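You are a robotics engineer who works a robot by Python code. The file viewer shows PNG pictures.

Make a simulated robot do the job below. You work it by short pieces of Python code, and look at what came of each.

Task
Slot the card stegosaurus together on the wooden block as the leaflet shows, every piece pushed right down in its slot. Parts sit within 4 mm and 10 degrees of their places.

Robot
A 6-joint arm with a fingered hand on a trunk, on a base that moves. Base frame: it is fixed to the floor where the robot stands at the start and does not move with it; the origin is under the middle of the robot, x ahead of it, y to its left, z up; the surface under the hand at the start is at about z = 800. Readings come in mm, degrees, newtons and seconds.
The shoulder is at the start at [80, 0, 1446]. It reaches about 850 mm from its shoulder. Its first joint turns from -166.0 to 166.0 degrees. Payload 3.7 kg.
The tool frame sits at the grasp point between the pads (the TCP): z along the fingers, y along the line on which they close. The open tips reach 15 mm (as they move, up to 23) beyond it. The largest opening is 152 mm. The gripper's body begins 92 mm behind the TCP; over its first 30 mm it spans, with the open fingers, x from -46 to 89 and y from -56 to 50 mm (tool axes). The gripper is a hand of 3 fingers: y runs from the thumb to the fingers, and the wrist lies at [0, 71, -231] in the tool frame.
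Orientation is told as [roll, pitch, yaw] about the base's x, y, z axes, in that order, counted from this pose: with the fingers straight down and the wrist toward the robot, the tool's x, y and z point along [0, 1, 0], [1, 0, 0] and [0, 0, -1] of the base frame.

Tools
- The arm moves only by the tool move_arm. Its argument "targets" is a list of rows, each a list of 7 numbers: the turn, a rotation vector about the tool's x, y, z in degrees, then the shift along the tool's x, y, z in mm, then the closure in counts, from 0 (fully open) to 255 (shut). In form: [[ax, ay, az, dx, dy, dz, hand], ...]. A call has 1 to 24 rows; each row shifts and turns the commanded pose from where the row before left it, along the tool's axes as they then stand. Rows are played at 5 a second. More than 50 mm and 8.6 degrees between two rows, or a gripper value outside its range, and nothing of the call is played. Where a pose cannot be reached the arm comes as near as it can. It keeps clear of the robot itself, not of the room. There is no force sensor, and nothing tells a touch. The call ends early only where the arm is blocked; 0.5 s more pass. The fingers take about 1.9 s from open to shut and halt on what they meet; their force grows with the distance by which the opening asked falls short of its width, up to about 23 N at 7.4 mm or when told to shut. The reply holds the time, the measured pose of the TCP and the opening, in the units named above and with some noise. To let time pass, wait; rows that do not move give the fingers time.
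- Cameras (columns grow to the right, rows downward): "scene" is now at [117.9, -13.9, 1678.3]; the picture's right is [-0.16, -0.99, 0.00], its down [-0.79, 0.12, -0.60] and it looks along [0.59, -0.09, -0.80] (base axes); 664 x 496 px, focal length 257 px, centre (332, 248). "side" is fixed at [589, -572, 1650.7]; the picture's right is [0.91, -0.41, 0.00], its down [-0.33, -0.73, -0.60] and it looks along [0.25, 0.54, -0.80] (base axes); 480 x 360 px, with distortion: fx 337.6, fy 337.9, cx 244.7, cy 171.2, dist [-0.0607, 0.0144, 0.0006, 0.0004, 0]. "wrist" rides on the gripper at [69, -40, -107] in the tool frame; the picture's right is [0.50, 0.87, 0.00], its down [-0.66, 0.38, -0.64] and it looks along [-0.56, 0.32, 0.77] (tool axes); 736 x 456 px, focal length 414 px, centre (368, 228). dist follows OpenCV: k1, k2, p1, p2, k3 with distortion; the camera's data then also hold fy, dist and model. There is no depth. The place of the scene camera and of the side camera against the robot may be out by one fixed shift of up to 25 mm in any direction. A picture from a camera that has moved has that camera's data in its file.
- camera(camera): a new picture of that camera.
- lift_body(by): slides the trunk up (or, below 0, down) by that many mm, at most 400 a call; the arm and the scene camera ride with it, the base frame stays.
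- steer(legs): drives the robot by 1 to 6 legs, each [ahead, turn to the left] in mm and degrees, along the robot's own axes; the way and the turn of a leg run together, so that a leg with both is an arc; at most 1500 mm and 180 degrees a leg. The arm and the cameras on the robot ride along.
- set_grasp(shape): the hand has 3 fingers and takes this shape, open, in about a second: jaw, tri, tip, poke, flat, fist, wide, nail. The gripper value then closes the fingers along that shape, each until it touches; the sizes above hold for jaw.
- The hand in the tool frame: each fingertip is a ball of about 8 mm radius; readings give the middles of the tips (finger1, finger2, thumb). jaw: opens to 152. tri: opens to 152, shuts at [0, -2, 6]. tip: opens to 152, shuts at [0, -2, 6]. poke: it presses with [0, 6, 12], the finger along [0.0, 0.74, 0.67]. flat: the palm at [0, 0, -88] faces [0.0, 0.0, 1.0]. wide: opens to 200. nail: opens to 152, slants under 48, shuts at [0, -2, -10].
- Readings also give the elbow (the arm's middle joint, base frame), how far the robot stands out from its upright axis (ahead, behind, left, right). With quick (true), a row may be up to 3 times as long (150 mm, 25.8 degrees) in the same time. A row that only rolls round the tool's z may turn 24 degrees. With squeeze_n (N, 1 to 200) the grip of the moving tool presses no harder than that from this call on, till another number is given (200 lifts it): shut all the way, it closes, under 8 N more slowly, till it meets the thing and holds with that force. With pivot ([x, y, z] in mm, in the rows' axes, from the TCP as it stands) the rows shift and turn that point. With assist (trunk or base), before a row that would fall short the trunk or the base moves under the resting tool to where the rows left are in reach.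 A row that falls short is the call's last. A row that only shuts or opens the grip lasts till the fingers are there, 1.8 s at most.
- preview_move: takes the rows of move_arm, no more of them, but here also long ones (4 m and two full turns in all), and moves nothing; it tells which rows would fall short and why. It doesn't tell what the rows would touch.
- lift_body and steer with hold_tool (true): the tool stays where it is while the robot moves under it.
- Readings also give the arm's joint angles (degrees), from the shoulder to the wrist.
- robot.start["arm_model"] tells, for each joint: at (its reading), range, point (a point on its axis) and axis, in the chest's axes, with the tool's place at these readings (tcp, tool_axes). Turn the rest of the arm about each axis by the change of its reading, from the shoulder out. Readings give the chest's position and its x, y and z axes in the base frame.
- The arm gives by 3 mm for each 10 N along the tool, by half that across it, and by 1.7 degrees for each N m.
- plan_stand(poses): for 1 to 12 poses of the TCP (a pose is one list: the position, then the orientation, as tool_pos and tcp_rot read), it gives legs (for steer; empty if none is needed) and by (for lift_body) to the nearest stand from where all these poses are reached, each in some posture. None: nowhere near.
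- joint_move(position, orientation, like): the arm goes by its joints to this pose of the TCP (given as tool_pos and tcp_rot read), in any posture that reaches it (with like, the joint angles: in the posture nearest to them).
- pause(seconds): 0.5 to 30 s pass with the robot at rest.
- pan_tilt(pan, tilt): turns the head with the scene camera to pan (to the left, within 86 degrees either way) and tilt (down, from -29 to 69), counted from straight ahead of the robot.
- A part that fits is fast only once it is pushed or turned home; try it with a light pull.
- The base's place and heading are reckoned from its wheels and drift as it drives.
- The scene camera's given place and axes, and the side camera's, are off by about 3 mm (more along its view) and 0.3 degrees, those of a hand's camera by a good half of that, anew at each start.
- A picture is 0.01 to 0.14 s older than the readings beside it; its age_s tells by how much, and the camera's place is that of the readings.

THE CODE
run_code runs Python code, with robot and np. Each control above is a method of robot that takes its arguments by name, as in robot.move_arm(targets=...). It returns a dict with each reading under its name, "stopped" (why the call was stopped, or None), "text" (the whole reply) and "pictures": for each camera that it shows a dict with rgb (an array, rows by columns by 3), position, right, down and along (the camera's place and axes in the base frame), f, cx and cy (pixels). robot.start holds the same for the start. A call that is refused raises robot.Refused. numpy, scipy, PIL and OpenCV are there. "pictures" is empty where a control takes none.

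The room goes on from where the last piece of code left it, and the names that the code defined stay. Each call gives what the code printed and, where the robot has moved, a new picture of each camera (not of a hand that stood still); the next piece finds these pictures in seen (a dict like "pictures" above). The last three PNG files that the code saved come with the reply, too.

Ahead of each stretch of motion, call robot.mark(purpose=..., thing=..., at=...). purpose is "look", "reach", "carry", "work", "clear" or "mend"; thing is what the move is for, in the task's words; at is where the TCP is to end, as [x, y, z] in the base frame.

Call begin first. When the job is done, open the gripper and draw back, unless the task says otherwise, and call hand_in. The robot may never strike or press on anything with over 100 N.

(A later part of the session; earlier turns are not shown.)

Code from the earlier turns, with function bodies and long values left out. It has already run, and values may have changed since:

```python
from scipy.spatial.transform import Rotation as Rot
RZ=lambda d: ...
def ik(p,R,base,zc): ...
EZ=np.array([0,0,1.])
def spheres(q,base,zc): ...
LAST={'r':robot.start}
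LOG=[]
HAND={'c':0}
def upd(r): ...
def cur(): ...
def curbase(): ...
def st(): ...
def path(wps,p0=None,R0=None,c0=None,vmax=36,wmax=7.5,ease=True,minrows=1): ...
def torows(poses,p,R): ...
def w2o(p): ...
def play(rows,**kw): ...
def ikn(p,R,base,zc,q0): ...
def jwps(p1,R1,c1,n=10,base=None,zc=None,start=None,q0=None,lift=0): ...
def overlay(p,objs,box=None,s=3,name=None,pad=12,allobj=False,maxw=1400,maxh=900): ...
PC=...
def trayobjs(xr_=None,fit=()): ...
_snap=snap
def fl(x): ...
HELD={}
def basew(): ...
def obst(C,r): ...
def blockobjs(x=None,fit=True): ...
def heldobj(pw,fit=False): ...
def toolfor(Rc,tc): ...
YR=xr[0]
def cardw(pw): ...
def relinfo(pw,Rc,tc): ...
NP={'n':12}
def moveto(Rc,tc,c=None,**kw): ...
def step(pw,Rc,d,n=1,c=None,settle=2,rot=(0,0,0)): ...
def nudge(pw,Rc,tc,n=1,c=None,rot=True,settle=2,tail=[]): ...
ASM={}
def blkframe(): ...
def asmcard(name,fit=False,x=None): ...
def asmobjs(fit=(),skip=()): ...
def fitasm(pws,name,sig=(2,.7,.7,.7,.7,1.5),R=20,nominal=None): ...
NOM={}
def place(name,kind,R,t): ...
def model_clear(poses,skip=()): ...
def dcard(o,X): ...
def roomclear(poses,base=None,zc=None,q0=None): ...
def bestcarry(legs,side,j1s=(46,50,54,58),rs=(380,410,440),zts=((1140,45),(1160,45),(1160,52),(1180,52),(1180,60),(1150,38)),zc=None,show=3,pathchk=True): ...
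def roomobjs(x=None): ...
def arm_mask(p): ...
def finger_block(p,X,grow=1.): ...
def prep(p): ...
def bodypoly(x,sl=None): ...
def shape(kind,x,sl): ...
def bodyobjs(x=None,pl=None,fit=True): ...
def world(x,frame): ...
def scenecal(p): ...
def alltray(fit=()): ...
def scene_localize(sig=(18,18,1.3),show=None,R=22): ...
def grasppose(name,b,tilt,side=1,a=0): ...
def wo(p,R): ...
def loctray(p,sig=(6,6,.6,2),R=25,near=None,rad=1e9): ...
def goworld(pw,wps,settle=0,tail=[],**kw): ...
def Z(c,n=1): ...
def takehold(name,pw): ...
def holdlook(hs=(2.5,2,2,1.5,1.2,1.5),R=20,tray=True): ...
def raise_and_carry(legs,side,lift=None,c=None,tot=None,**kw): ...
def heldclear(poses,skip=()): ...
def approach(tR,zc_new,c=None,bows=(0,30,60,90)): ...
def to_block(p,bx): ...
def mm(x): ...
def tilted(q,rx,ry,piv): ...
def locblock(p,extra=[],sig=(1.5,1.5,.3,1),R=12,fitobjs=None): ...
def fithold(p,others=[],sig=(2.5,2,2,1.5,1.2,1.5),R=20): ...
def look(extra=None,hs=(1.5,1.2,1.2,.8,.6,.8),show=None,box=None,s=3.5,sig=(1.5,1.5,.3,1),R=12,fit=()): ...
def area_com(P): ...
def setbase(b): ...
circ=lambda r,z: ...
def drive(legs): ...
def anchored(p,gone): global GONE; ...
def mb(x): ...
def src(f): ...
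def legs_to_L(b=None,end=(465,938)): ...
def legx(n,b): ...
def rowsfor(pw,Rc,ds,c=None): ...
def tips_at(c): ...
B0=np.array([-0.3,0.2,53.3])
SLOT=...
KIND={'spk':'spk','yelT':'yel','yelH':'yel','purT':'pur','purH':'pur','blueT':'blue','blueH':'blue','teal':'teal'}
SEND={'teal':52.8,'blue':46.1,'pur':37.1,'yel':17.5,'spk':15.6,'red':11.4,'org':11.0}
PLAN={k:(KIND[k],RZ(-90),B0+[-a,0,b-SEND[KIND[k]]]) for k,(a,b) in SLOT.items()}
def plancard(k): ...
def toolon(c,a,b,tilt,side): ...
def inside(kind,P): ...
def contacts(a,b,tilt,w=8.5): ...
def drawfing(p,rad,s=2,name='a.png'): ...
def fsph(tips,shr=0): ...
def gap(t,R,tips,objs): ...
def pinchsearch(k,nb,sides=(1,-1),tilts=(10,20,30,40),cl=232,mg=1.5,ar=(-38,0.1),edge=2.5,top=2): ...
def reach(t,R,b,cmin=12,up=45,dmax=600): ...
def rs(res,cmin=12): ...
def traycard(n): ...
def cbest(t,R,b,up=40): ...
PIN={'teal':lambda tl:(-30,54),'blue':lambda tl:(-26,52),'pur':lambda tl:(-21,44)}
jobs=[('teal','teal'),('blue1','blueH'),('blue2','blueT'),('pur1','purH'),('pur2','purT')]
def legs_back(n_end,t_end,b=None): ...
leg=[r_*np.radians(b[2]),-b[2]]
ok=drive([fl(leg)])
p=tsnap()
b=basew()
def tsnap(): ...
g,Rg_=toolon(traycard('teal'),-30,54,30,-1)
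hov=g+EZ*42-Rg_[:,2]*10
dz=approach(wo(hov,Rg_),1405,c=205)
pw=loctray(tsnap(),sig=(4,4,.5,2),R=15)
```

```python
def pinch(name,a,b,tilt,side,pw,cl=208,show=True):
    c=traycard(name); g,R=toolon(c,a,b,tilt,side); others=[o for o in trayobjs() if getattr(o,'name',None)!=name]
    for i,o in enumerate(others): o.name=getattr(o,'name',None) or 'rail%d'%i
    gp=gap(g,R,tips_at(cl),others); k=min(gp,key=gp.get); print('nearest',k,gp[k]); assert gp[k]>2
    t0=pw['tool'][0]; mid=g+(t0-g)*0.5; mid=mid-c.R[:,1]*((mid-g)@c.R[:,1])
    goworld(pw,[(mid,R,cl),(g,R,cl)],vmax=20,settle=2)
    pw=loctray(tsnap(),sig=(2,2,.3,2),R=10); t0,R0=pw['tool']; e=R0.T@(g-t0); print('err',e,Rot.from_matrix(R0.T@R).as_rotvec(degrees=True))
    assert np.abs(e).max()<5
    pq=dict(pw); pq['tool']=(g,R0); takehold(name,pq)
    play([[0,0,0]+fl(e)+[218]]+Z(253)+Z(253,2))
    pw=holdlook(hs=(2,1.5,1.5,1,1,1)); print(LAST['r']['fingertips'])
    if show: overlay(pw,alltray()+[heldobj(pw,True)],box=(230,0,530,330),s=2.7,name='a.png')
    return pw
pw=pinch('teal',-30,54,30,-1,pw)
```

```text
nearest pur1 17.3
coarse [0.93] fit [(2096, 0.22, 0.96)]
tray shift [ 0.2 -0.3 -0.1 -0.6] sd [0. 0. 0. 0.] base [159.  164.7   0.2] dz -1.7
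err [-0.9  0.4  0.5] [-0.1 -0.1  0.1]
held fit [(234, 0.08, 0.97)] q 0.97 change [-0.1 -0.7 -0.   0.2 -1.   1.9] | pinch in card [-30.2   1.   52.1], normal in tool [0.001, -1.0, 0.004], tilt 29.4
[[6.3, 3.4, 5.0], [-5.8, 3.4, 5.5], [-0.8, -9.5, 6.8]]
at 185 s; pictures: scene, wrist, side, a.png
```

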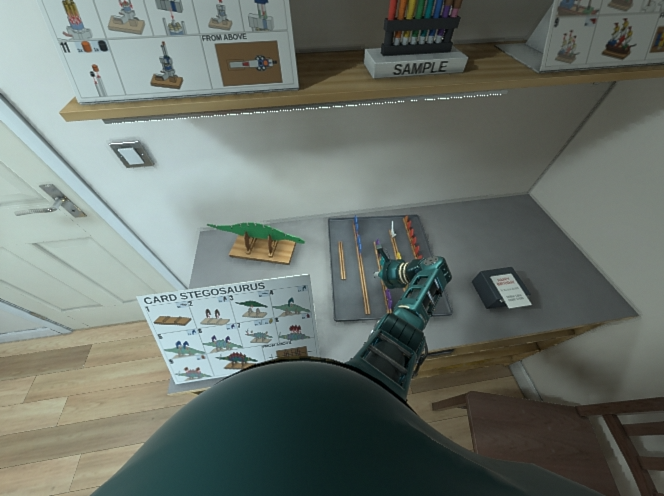

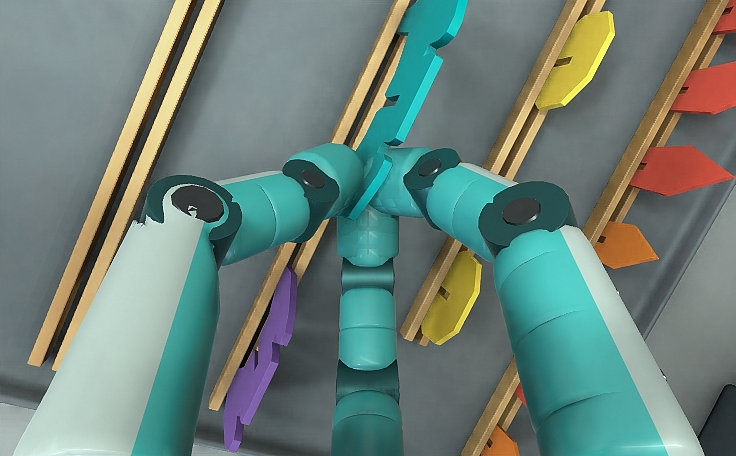

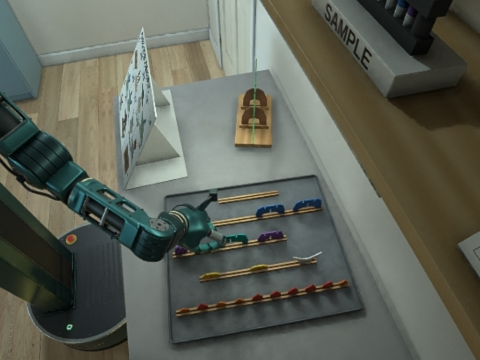

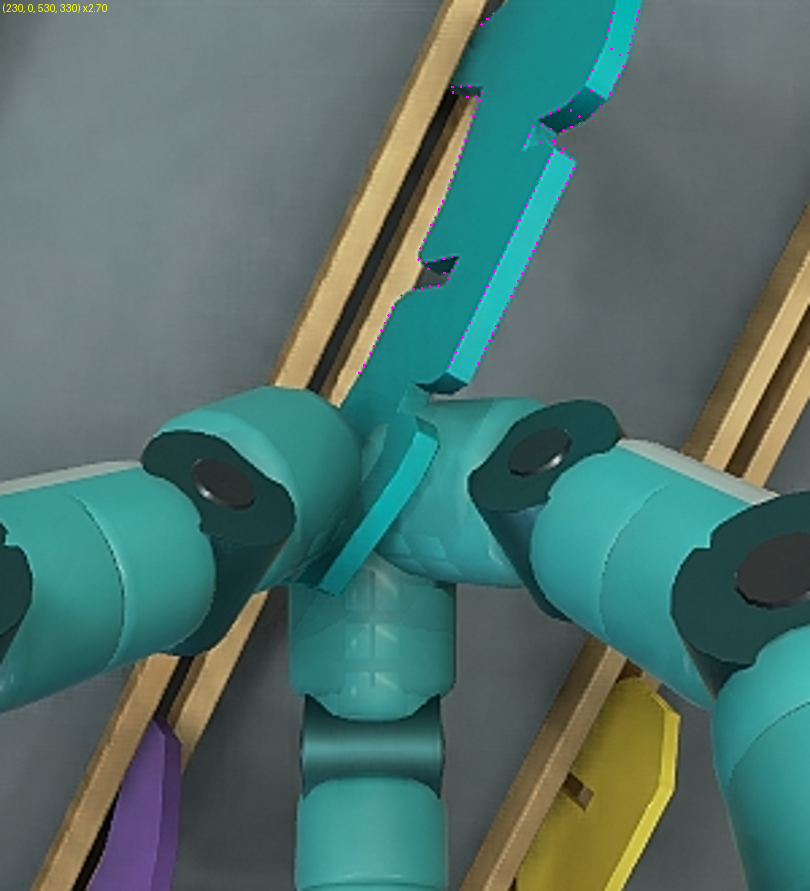

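```python
def slotpose(k,h=0):
    """card pose for piece k, following the measured pose of what it sits in"""
    kind,R,t=PLAN[k]; par='body' if k in SLOT else k[:-1]; _,Rp,tp=ASM[par]; Rn,tn=(RZ(180),B0) if par=='body' else PLAN[par][1:]
    M=Rp@Rn.T; Rb,tb=blkframe(); R2=M@R; t2=tp+M@(t-tn); return Rb@R2,tb+Rb@(t2+R2[:,2]*h)
def carrypath(k,h=50,over=100,up=40,bows=(0,20,40,60),zc=None,p0=None):
    base,z_=curbase(); dz=0 if zc is None else zc-z_; zc=z_+dz; t0,R0=cur(); t0=t0+EZ*dz; q0=np.array(LAST['r']['joint angles'])
    ta,Ra=toolfor(*slotpose(k,over)); tb,Rb=toolfor(*slotpose(k,h)); out=[]
    for lf in bows:
        try:
            w1=[(t0+EZ*up,R0,253)] if up else []; s=w1[0] if up else (t0,R0,253); q1=ikn(s[0],s[1],base,zc,q0)
            wps=w1+jwps(ta,Ra,253,n=6,base=base,zc=zc,start=s,q0=q1,lift=lf)+[(tb,Rb,253)]
            poses,rows=path(wps,p0=t0,R0=R0,vmax=42); w=roomclear(poses,base,zc); w['model']=round(model_clear(poses).min()); hc=heldclear(poses); w['held']=round(hc[:-2].min())
            w['d']=round(max(ik(p,R,base,zc)[1] for p,R,c in poses)); print(lf,w,len(rows)); out.append((min(w['leaf'],w['shelf'],w['wall']),lf,rows,w))
        except Exception as ex: print(lf,ex)
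    return out
cp=carrypath('teal')
```

```text
0 {'leaf': 53, 'wall': 100, 'shelf': 102, 'handle': 393, 'model': 32, 'held': 26, 'd': 572} 18
20 {'leaf': 56, 'wall': 100, 'shelf': 102, 'handle': 393, 'model': 32, 'held': 31, 'd': 572} 18
40 {'leaf': 60, 'wall': 100, 'shelf': 100, 'handle': 393, 'model': 32, 'held': 38, 'd': 572} 18
60 {'leaf': 60, 'wall': 100, 'shelf': 93, 'handle': 393, 'model': 32, 'held': 40, 'd': 572} 18
at 185 s; pictures: none, as the robot has not moved
```

```python
Rc,tc=slotpose('teal')
robot.mark(purpose='carry',thing='teal rib',at=fl(toolfor(Rc,tc)[0]))
play(cp[1][2]+Z(253,2))
pw=look(fit=('all',),sig=(5,5,.5,2),R=20,show='a.png',box=(200,0,560,400),s=2.2); print(relinfo(pw,Rc,tc),basew())
```

```text
block fit [(942, 0.24, 0.98)] shift [-0.8 -2.8 -0.1  2.8  0.2 -0.1]
held fit [(256, 0.12, 0.98)] q 0.98 change [-0.7  4.2 -1.2  0.3  0.1 -0.3] | pinch in card [-30.6   0.9  52.4], normal in tool [0.013, -1.0, 0.026], tilt 33.6
(array([-4.4,  0.1, 43.1]), array([-0.6,  4.2, -1.2])) [159.8 166.3   0.4]
at 189 s; pictures: scene, wrist, side, a.png
```

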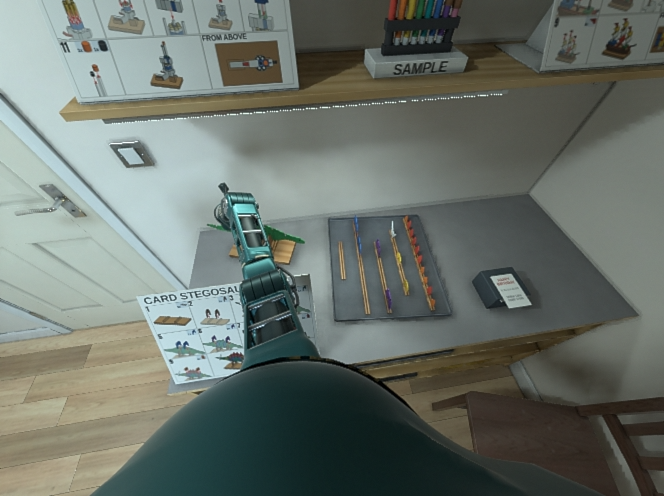

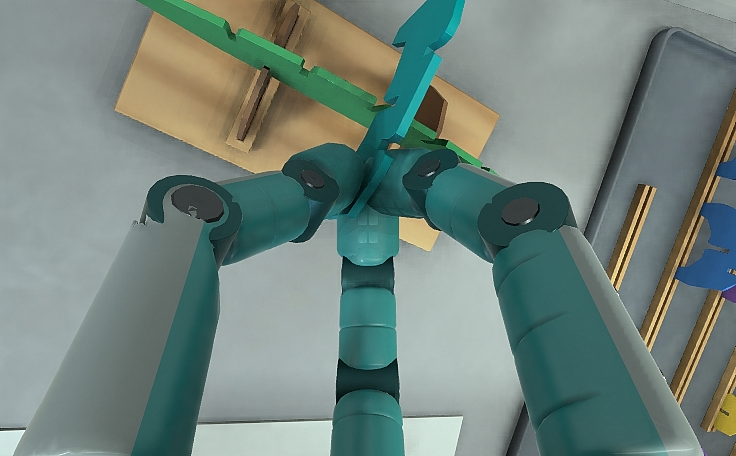

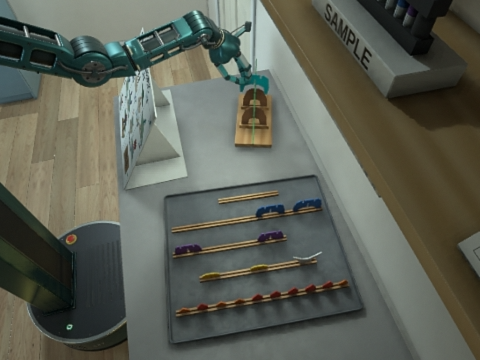

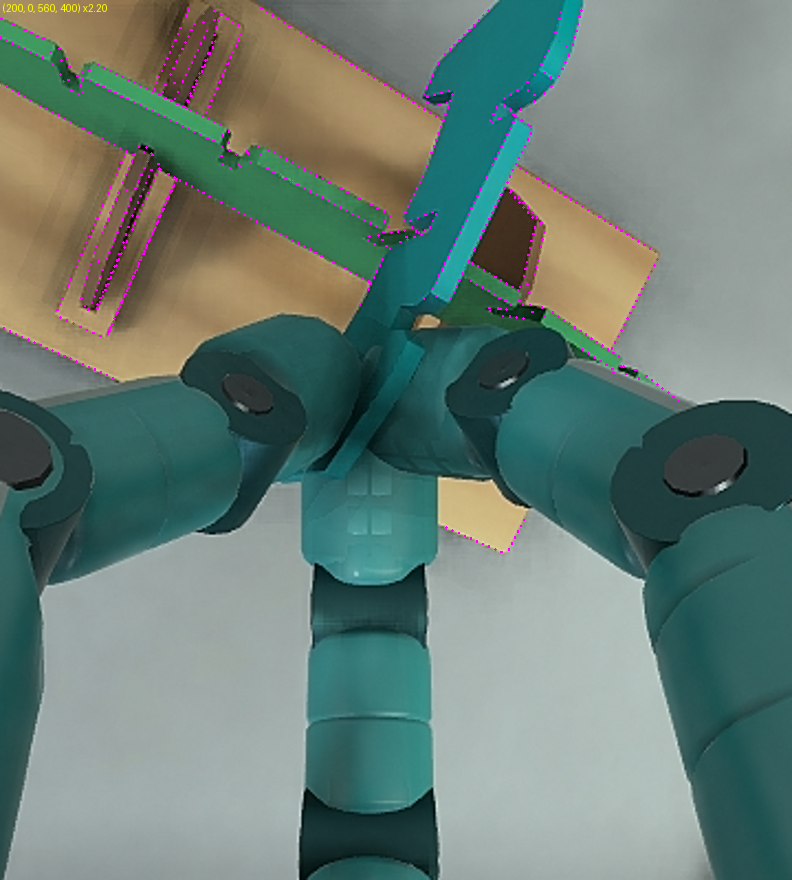

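```python
def via(pw,Rc,tc,hs,c=None,settle=3,rot=True,off=(0,0)):
    t0,R0=pw['tool']; R=Rc@HELD['R'].T if rot else R0; cc=HAND['c'] if c is None else c
    poses=[(tc+Rc@[off[0],off[1],h]-R@HELD['t'],R,cc) for h in hs]
    return play(torows(poses,t0,R0)+Z(cc,settle))
def slotinfo(pw,k):
    Rc,tc=slotpose(k); d,r=relinfo(pw,Rc,tc); c=cardw(pw); e=SEND[PLAN[k][0]]; m=Rc.T@(c.w([0,0,e-8])-(tc+Rc@[0,0,e-8]))
    print(k,'at slot (along,across,height)',m,'rot',r); return m,r
fitasm([pw],'body',sig=(1,.3,.3,1.5,.4,.3),R=6)
Rc,tc=slotpose('teal')
via(pw,Rc,tc,[44,41,33,25])
pw=look(fit=('all',),hs=(1.5,2.5,1.2,.8,.6,.8),show='a.png',box=(270,0,500,260),s=3.4); m,r=slotinfo(pw,'teal')
```

```text
coarse [0.95] fit [(465, 0.14, 0.98)]
body change [-0.1  0.  -0.  -0.2 -0.1  0. ] sd [0.  0.1 0.  0.2 0.  0.2] -> at [-0.2  0.5 53.5] rot [ 0.   0.  -0.1] off [0.1 0.3 0.4]
block fit [(984, 0.23, 0.99)] shift [ 3.1 -1.8  0.  -0.8  0.3 -0. ]
held fit [(249, 0.11, 0.98)] q 0.98 change [-0.   0.  -0.   0.  -0.  -0.1] | pinch in card [-30.6   0.9  52.5], normal in tool [0.013, -1.0, 0.027], tilt 33.6
teal at slot (along,across,height) [-1.4  0.3 25.5] rot [ 0.2 -0.1 -0.4]
at 191 s; pictures: scene, wrist, side, a.png
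```

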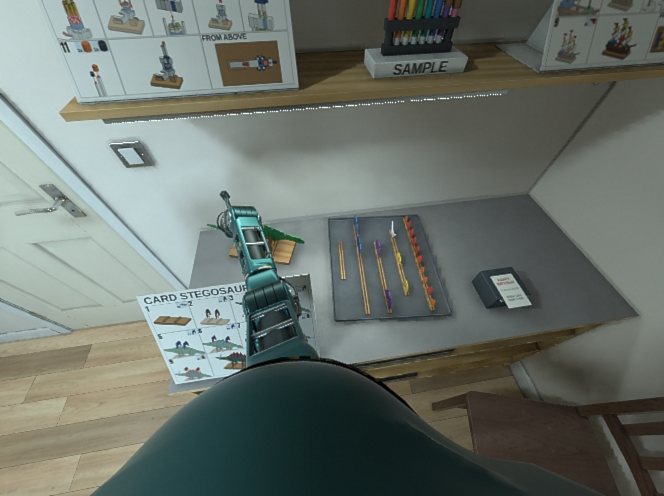

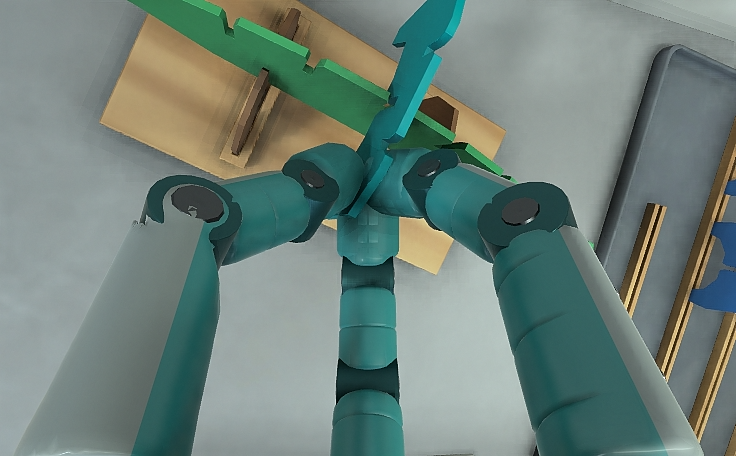

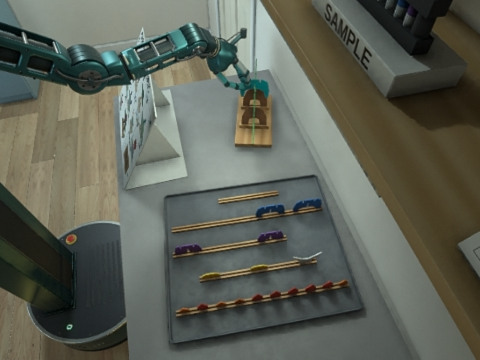

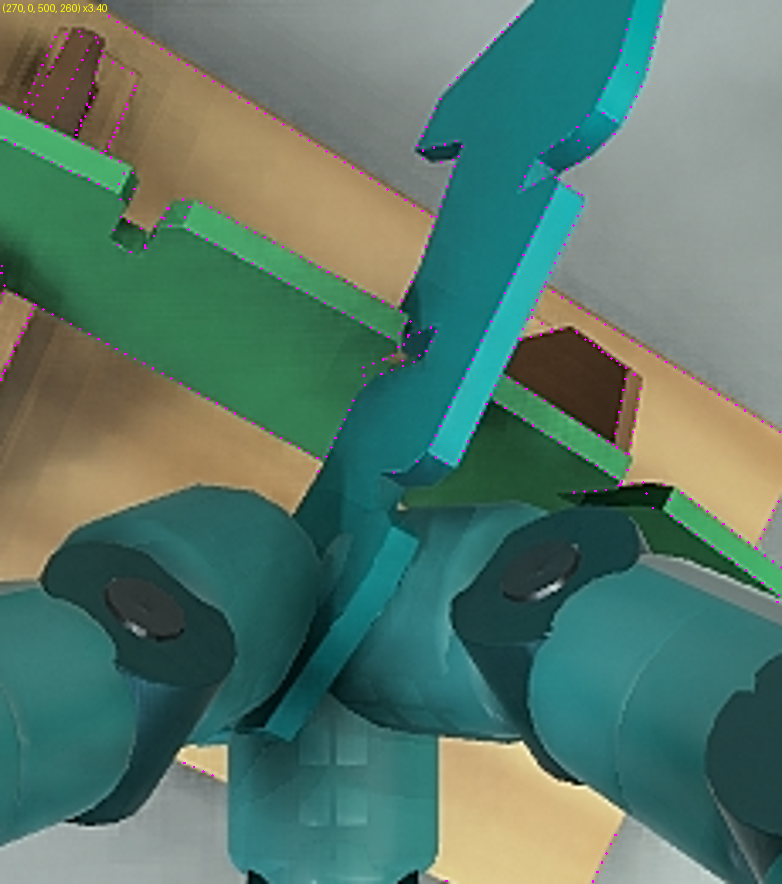

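```python
play(rowsfor(pw,Rc,[(-m[0],-m[1],-1.5),(0,0,-4),(0,0,-5),(0,0,-5)])+Z(253,3))
pw=look(fit=('all',),hs=(1.5,2.5,1.2,.8,.6,.8),show='a.png',box=(270,0,500,260),s=3.4); m,r=slotinfo(pw,'teal')
fitasm([pw],'body',sig=(1,.3,.3,1.5,.4,.3),R=6)
```

```text
block fit [(1042, 0.21, 0.98)] shift [-1.4 -0.1 -0.   0.7  0.1 -0. ]
held fit [(237, 0.1, 0.98)] q 0.98 change [-0.   0.1 -0.  -0.   0.   0.1] | pinch in card [-30.6   0.8  52.4], normal in tool [0.013, -1.0, 0.027], tilt 33.7
teal at slot (along,across,height) [ 0.4 -0.2  9.1] rot [ 0.1  0.  -0.4]
coarse [0.96] fit [(540, 0.13, 0.97)]
body change [-0.1  0.1 -0.  -0.1 -0.1 -0.1] sd [0.  0.1 0.  0.1 0.  0.1] -> at [-0.   0.5 53.5] rot [-0.   0.1 -0.1] off [0.3 0.3 0.4]
at 192 s; pictures: scene, wrist, side, a.png
```

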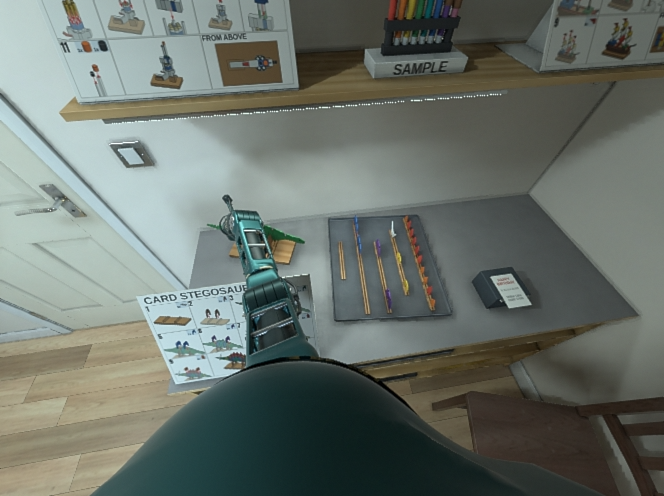

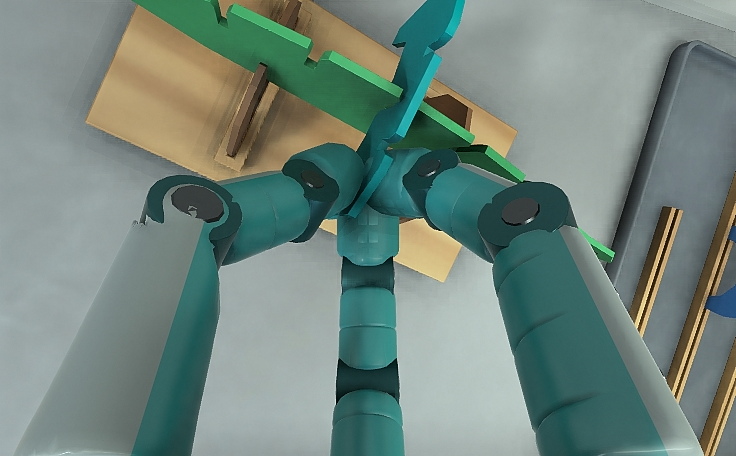

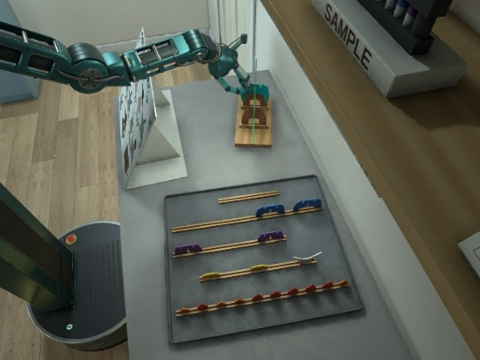

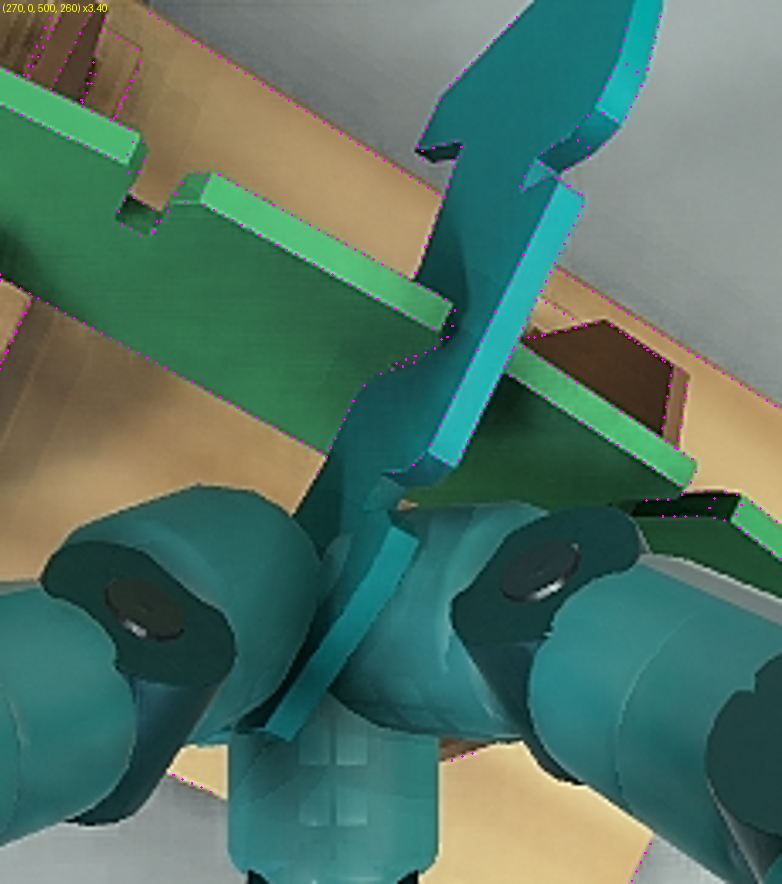

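```python
robot.mark(purpose='work',thing='teal rib',at=fl(toolfor(Rc,tc)[0]))
play(rowsfor(pw,Rc,[(-m[0]*.5,-m[1]*.5,-4),(0,0,-4),(0,0,-(m[2]-8+0.8))])+Z(253,3))
pw=look(fit=('all',),hs=(1.5,2.5,1.2,.8,.6,.8),show='a.png',box=(270,0,500,260),s=3.4); m,r=slotinfo(pw,'teal')
print(gap(*pw['tool'],tips_at(228),asmobjs()))
```

```text
block fit [(1077, 0.23, 0.99)] shift [-0.7  0.3  0.  -0.3  0.1 -0.1]
held fit [(226, 0.12, 0.98)] q 0.98 change [-0. -0. -0. -0.  0. -0.] | pinch in card [-30.6   0.8  52.4], normal in tool [0.013, -1.0, 0.027], tilt 33.6
teal at slot (along,across,height) [ 0.5 -0.1 -0. ] rot [ 0.  -0.1 -0.4]
{'legT': 38.9, 'legH': 38.4, 'body': 7.2}
at 194 s; pictures: scene, wrist, side, a.png
```

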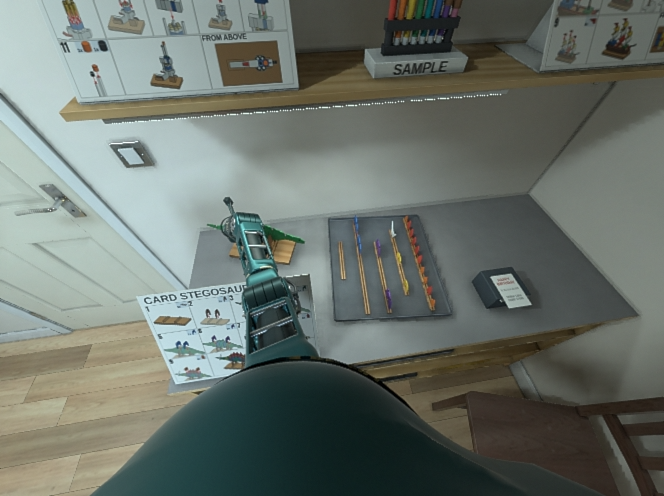

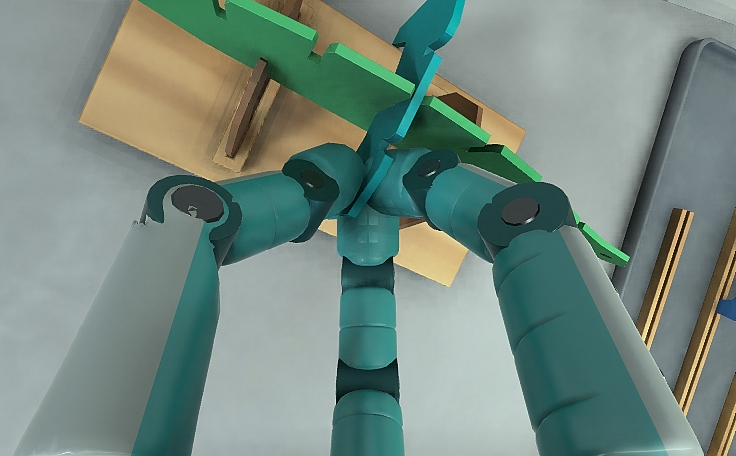

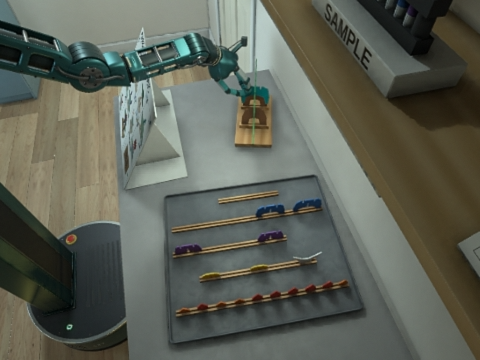

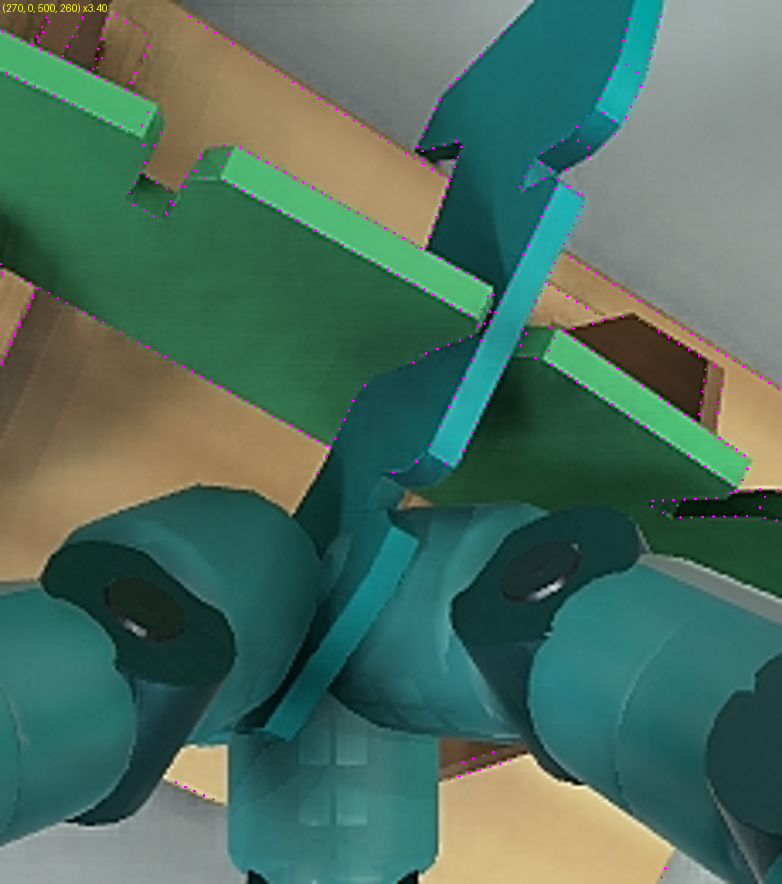

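```python
def release(k,pw,cl=228,up=(8,16,20,12),out=0,cend=208):
    Rc,tc=slotpose(k); robot.mark(purpose='clear',thing=NAME[PLAN[k][0]],at=fl(cur()[0]+EZ*sum(up)))
    play(Z(240)+Z(cl)+Z(cl)); print('open',LAST['r']['fingertips'])
    Rb,tb=blkframe(); ASM[k]=(PLAN[k][0],Rb.T@Rc,Rb.T@(tc-tb)); NOM[k]=PLAN[k][1:]; HELD.clear()
    rows=[]
    for i,u in enumerate(up): rows+=rowsfor(pw,Rc,[(-out*u,0,u)],c=cl if i<2 else cend)
    play(rows+Z(cend,2))
def verify(k,box=(170,0,560,400),s=2.2,also=('body',)):
    p=tsnap(); pw=locblock(p,[o for o in asmobjs(('all',),skip=(k,))],sig=(2,2,.3,1.5),R=12); LAST['pw']=pw
    fitasm([pw],k,sig=(2,2,2,.5,.5,4),R=20)
    for a in also: fitasm([pw],a,sig=(1,.3,.3,1.5,.4,.3),R=8)
    overlay(pw,blockobjs()+asmobjs(('all',)),box=box,s=s,name='a.png'); return pw
NAME={'teal':'teal rib','blue':'blue rib','pur':'purple rib','yel':'yellow piece','spk':'white tail spikes','red':'red plate','org':'orange plate'}
release('teal',pw); pw=verify('teal')
```

```text
open [[13.1, 7.0, 6.5], [-14.2, 7.6, 6.4], [-0.1, -17.0, 4.9]]
block fit [(1071, 0.21, 0.98)] shift [ 1.8  0.3 -0.1  1.1  0.1 -0. ]
coarse [0.96] fit [(164, 0.09, 0.99)]
teal change [ 0.1  0.  -1.8 -0.1  0.  -0.7] sd [0.1 0.2 0.1 0.3 0.1 0.8] -> at [-0.   0.6 65.1] rot [ 0.2  0.1 -1.9] off [ 0.3  0.4 -0.5]
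coarse [0.97] fit [(466, 0.11, 1.0)]
body change [ 0.1 -0.2 -0.   0.3  0.1 -0.1] sd [0.  0.1 0.  0.1 0.  0.2] -> at [-0.3  0.4 53.4] rot [ 0.  -0.2 -0.1] off [-0.   0.2  0.3]
at 197 s; pictures: scene, wrist, side, a.png
```

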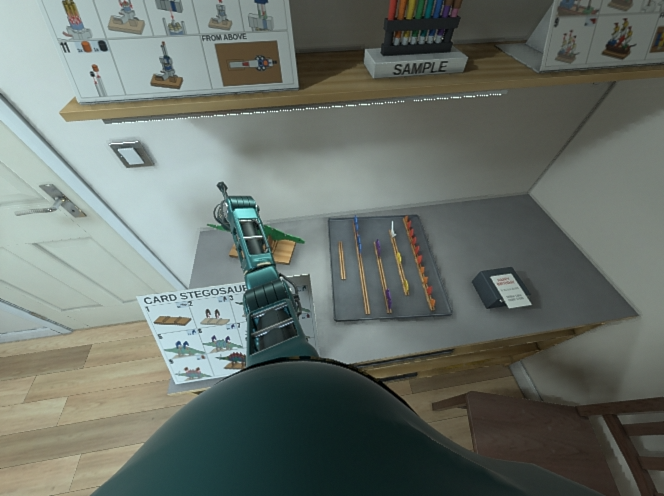

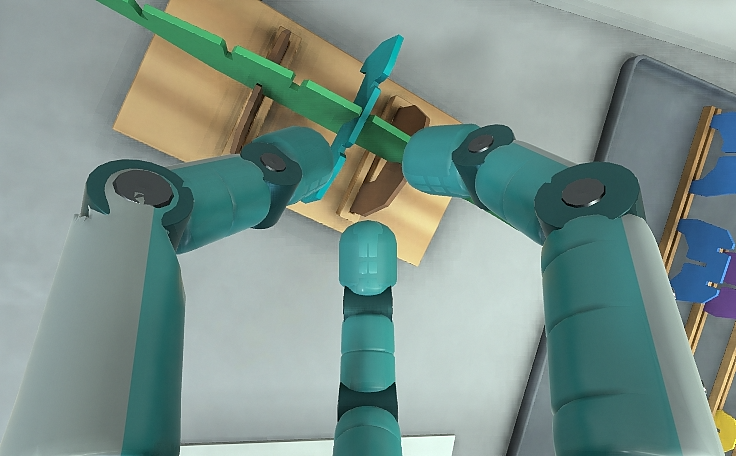

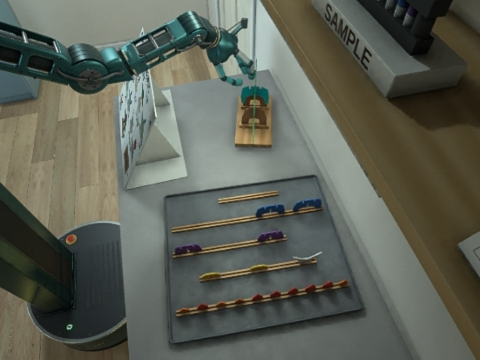

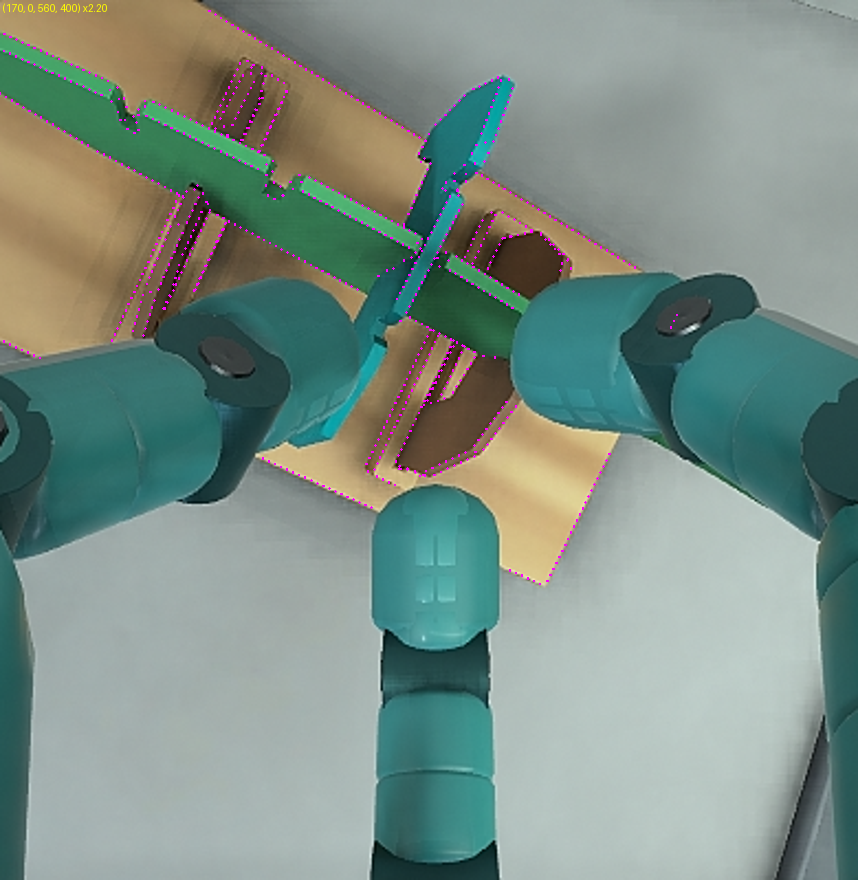

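```python
def topick(name,a,b,tilt,side,zc,cl=208):
    g,R=toolon(traycard(name),a,b,tilt,side); robot.mark(purpose='reach',thing=NAME[PC[name][0]],at=fl(w2o(g)))
    hov=g+EZ*38-R[:,2]*10; base,z0=curbase(); print('reach at pinch',round(ik(*wo(g,R),base,zc)[1]))
    dz=approach(wo(hov,R),zc if abs(zc-z0)>4 else z0,c=cl)
    if abs(dz)>1: upd(robot.lift_body(by=-dz))
    else: play(Z(cl,2))
    pw=loctray(tsnap(),sig=(4,4,.5,2.5),R=15); print('hover err',pw['tool'][0]-hov); return pw
pw=topick('blue1',-25.5,52.5,29,-1,1305)
overlay(pw,alltray(('all','rails')),box=(0,0,736,456),s=1.3,name='b.png')
pw=pinch('blue1',-25.5,52.5,29,-1,pw)
```

```text
reach at pinch 593
approach {'leaf': 53, 'wall': 128, 'shelf': 136, 'handle': 414, 'model': 30} bow 0 end [ 31.  47.   0.  53.  48. -93.  60.] {'leaf': 115, 'wall': 206, 'shelf': 244, 'handle': 782}
coarse [0.91] fit [(2018, 0.14, 0.95)]
tray shift [ 1.5  3.1  0.2 -3.3] sd [0. 0. 0. 0.] base [157.1 164.    0.3] dz -1.6
hover err [-1.9 -3.3  2.3]
nearest rail1 27.5
coarse [0.92] fit [(1884, 0.14, 0.91)]
tray shift [ 0.2 -0.  -0.1  0.2] sd [0. 0. 0. 0.] base [156.8 163.2   0.3] dz -1.4
err [ 0.7 -0.5 -0.5] [-0.  0. -0.]
held fit [(277, 0.14, 0.97)] q 0.97 change [-1.9 -0.1 -0.1  0.5  1.3 -0.4] | pinch in card [-26.   -1.3  52.9], normal in tool [-0.014, -0.999, 0.03], tilt 28.9
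[[7.8, 4.1, 7.6], [-6.6, 4.3, 7.5], [0.0, -19.4, 5.8]]
at 204 s; pictures: scene, wrist, side, b.png, a.png
```

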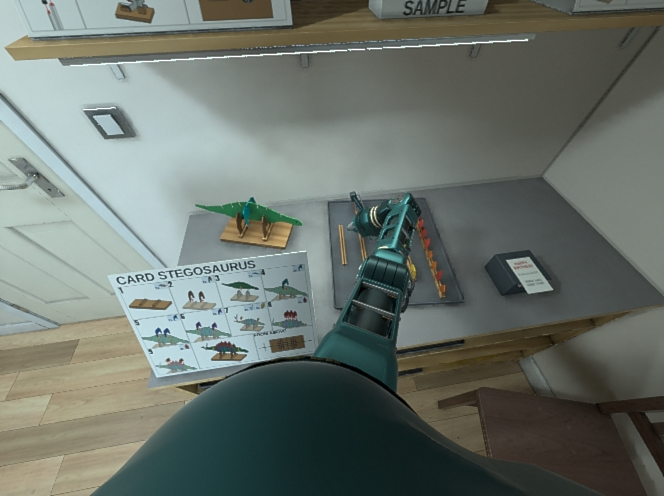

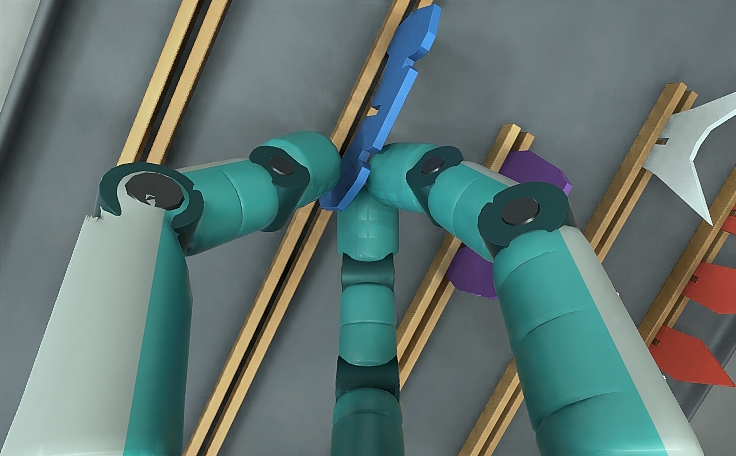

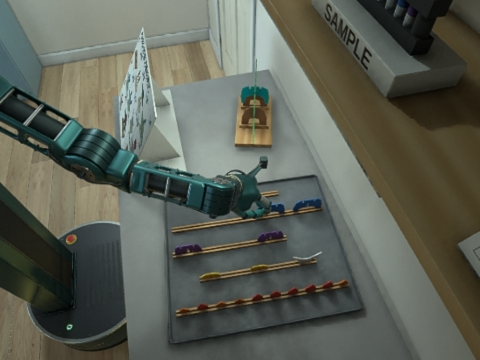

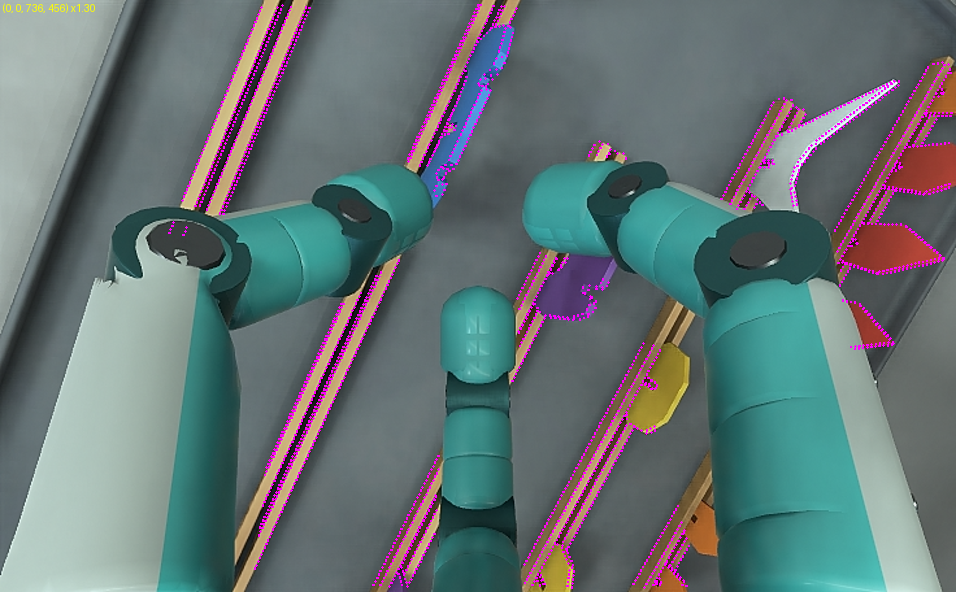

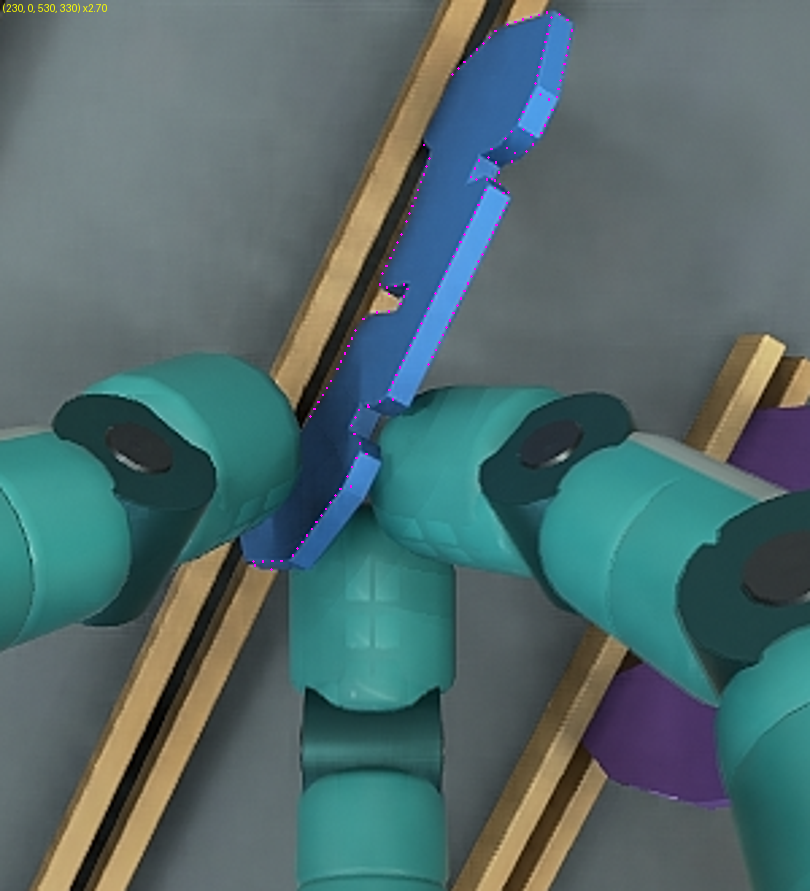

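```python
print([(l['t'],l['width'],l['fingertips']) for l in LOG[-3:]])
r=play(Z(253,3)); print(r['text'][:900])
```

```text
[(200.9, 27.6, [[18.8, 10.5, 6.4], [-19.1, 11.0, 6.1], [-0.4, -21.4, 6.8]]), (202.2, 27.6, [[18.8, 10.5, 6.4], [-19.1, 11.0, 6.1], [-0.4, -21.4, 6.8]]), (203.9, 8.6, [[7.8, 4.1, 7.6], [-6.6, 4.3, 7.5], [0.0, -19.4, 5.8]])]
t: 204.9
tool_pos: [798.7, -137.6, 863.7]
tcp_rot: [29.0, -0.1, -103.7]
width: 4.1
shape: tip
fingertips: [[4.8, 2.7, 5.5], [-5.0, 3.1, 7.9], [0.4, -10.5, 4.1]]
joint angles: [30.4, 50.1, 0.0, 37.0, 47.9, -84.1, 50.8]
elbow: [470.6, -17.0, 1115.3]
joints allow a turn about the tool's z of: [100.0, -20.0]
trunk travel left (down, up): [-666.0, 174.0]
robot x, y, heading: [166.6, 167.2, -7.8]
stands out: [696.0, 268.0, 304.0, 338.0]
chest position: [168.5, 168.0, 1305.4]
chest axes: [[0.9903, -0.1391, 0.0], [0.1391, 0.9903, 0.0002], [0.0, -0.0002, 1.0]]
head pan, tilt: [-8.9, 53.2]
at 205 s; pictures: scene, wrist, side
```

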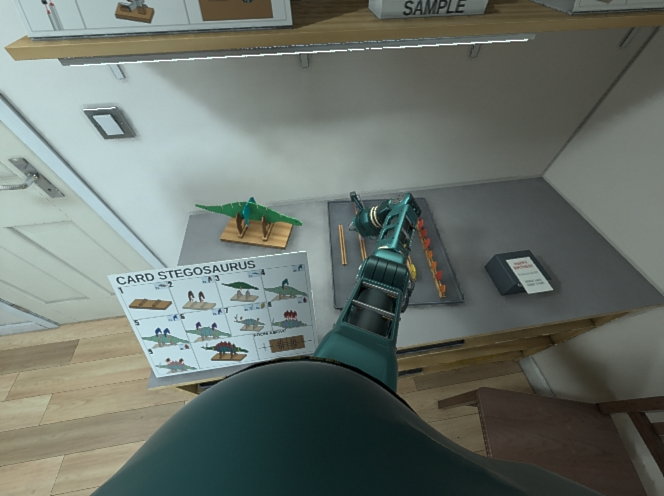

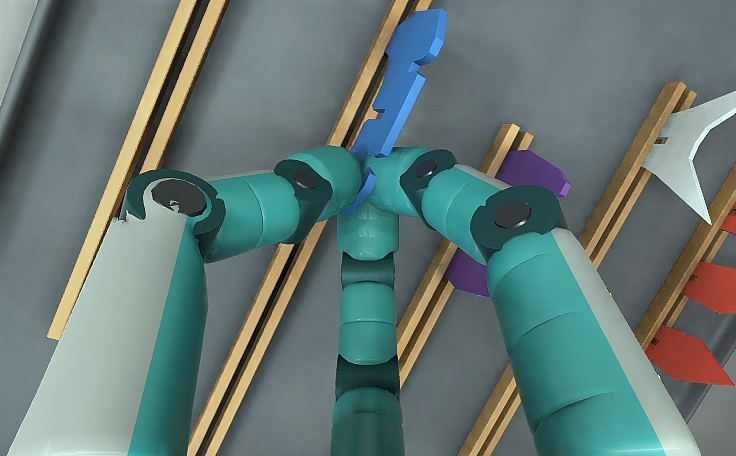

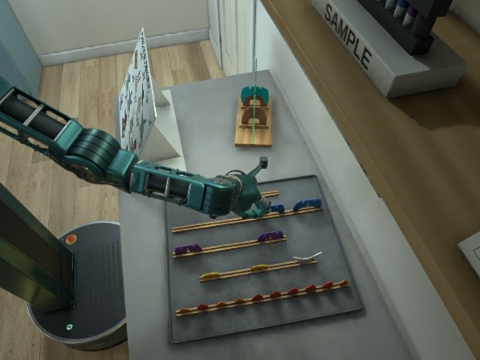

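```python
pw=holdlook(hs=(4,3,3,2,2,2)); overlay(pw,alltray()+[heldobj(pw,True)],box=(270,0,490,260),s=3.5,name='a.png')
c=cardw(pw); print(c.t, Rot.from_matrix(RZ(YR).T@c.R).as_rotvec(degrees=True))
```

```text
held fit [(240, 0.15, 0.97)] q 0.97 change [ 3.9  0.5 -0.2 -0.9 -1.5  2. ] | pinch in card [-25.1   0.1  50.8], normal in tool [0.022, -0.999, -0.027], tilt 29.4
[ 831.9 -183.8  807.5] [ 2.   0.4 -0.3]
at 205 s; pictures: a.png
```

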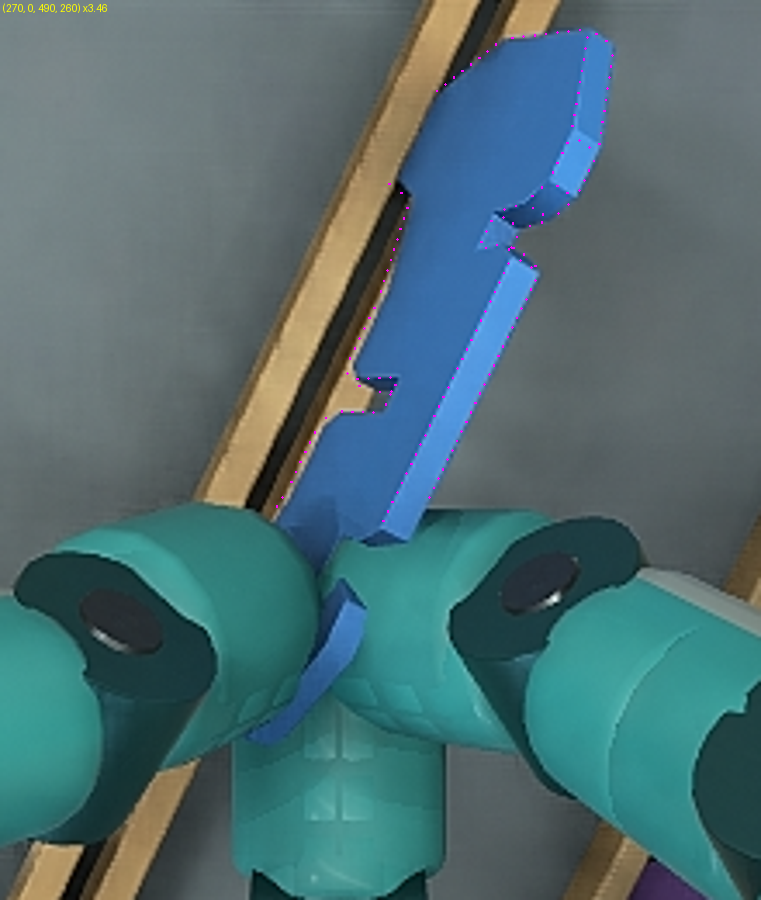

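```python
K='blueT'; Rc,tc=slotpose(K)
robot.mark(purpose='carry',thing='blue rib',at=fl(toolfor(Rc,tc)[0]))
upd(robot.lift_body(by=70)); pw=holdlook(hs=(4,4,3,1.5,1.5,1.5)); print(LAST['r']['fingertips'])
overlay(pw,alltray()+[heldobj(pw,True)],box=(270,0,490,260),s=3.,name='a.png')
def placeinfo(k,h=0,zc=None):
    base,z_=curbase(); zc=z_ if zc is None else zc; Rc,tc=slotpose(k,h); t,R=toolfor(Rc,tc); s,d=ik(t,R,base,zc); q=ikn(t,R,base,zc,np.array(LAST['r']['joint angles']))
    Rw_=Rc@HELD['R'].T; tw=tc-Rw_@HELD['t']; g1=gap(tw,Rw_,tips_at(231),asmobjs()); g2=gap(tw,Rw_,LAST['r']['fingertips'],asmobjs())
    print('h',h,'reach',round(d),q.round(),{k:round(v) for k,v in obst(*spheres(q,base,zc)).items()},'open',{k:v for k,v in g1.items() if v<12},'shut',{k:v for k,v in g2.items() if v<12})
for h in (0,5,10): placeinfo(K,h)
cp=carrypath(K,h=58,over=100,up=0)
```

```text
held fit [(243, 0.13, 0.96)] q 0.96 change [ 5.3 -0.7  3.6 -0.  -0.3 -0. ] | pinch in card [-25.    0.4  50.8], normal in tool [0.011, -0.99, -0.139], tilt 28.8
[[4.8, 2.7, 5.5], [-5.0, 3.1, 7.9], [0.4, -10.5, 4.1]]
Traceback (most recent call last):
  File "code129", line 9, in <module>
    for h in (0,5,10): placeinfo(K,h)
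                       ~~~~~~~~~^^^^^
  File "code129", line 6, in placeinfo
    base,z_=curbase(); zc=z_ if zc is None else zc; Rc,tc=slotpose(k,h); t,R=toolfor(Rc,tc); s,d=ik(t,R,base,zc); q=ikn(t,R,base,zc,np.array(LAST['r']['joint angles']))
                                                                                                                    ~~~^^^^^^^^^^^^^^^^^^^^^^^^^^^^^^^^^^^^^^^^^^^^^^^^^
  File "code13", line 6, in ikn
    if not s: raise Exception(f'no ik d={d:.0f}')
              ^^^^^^^^^^^^^^^^^^^^^^^^^^^^^^^^^^^
Exception: no ik d=616
at 206 s; pictures: scene, wrist, side, a.png
```

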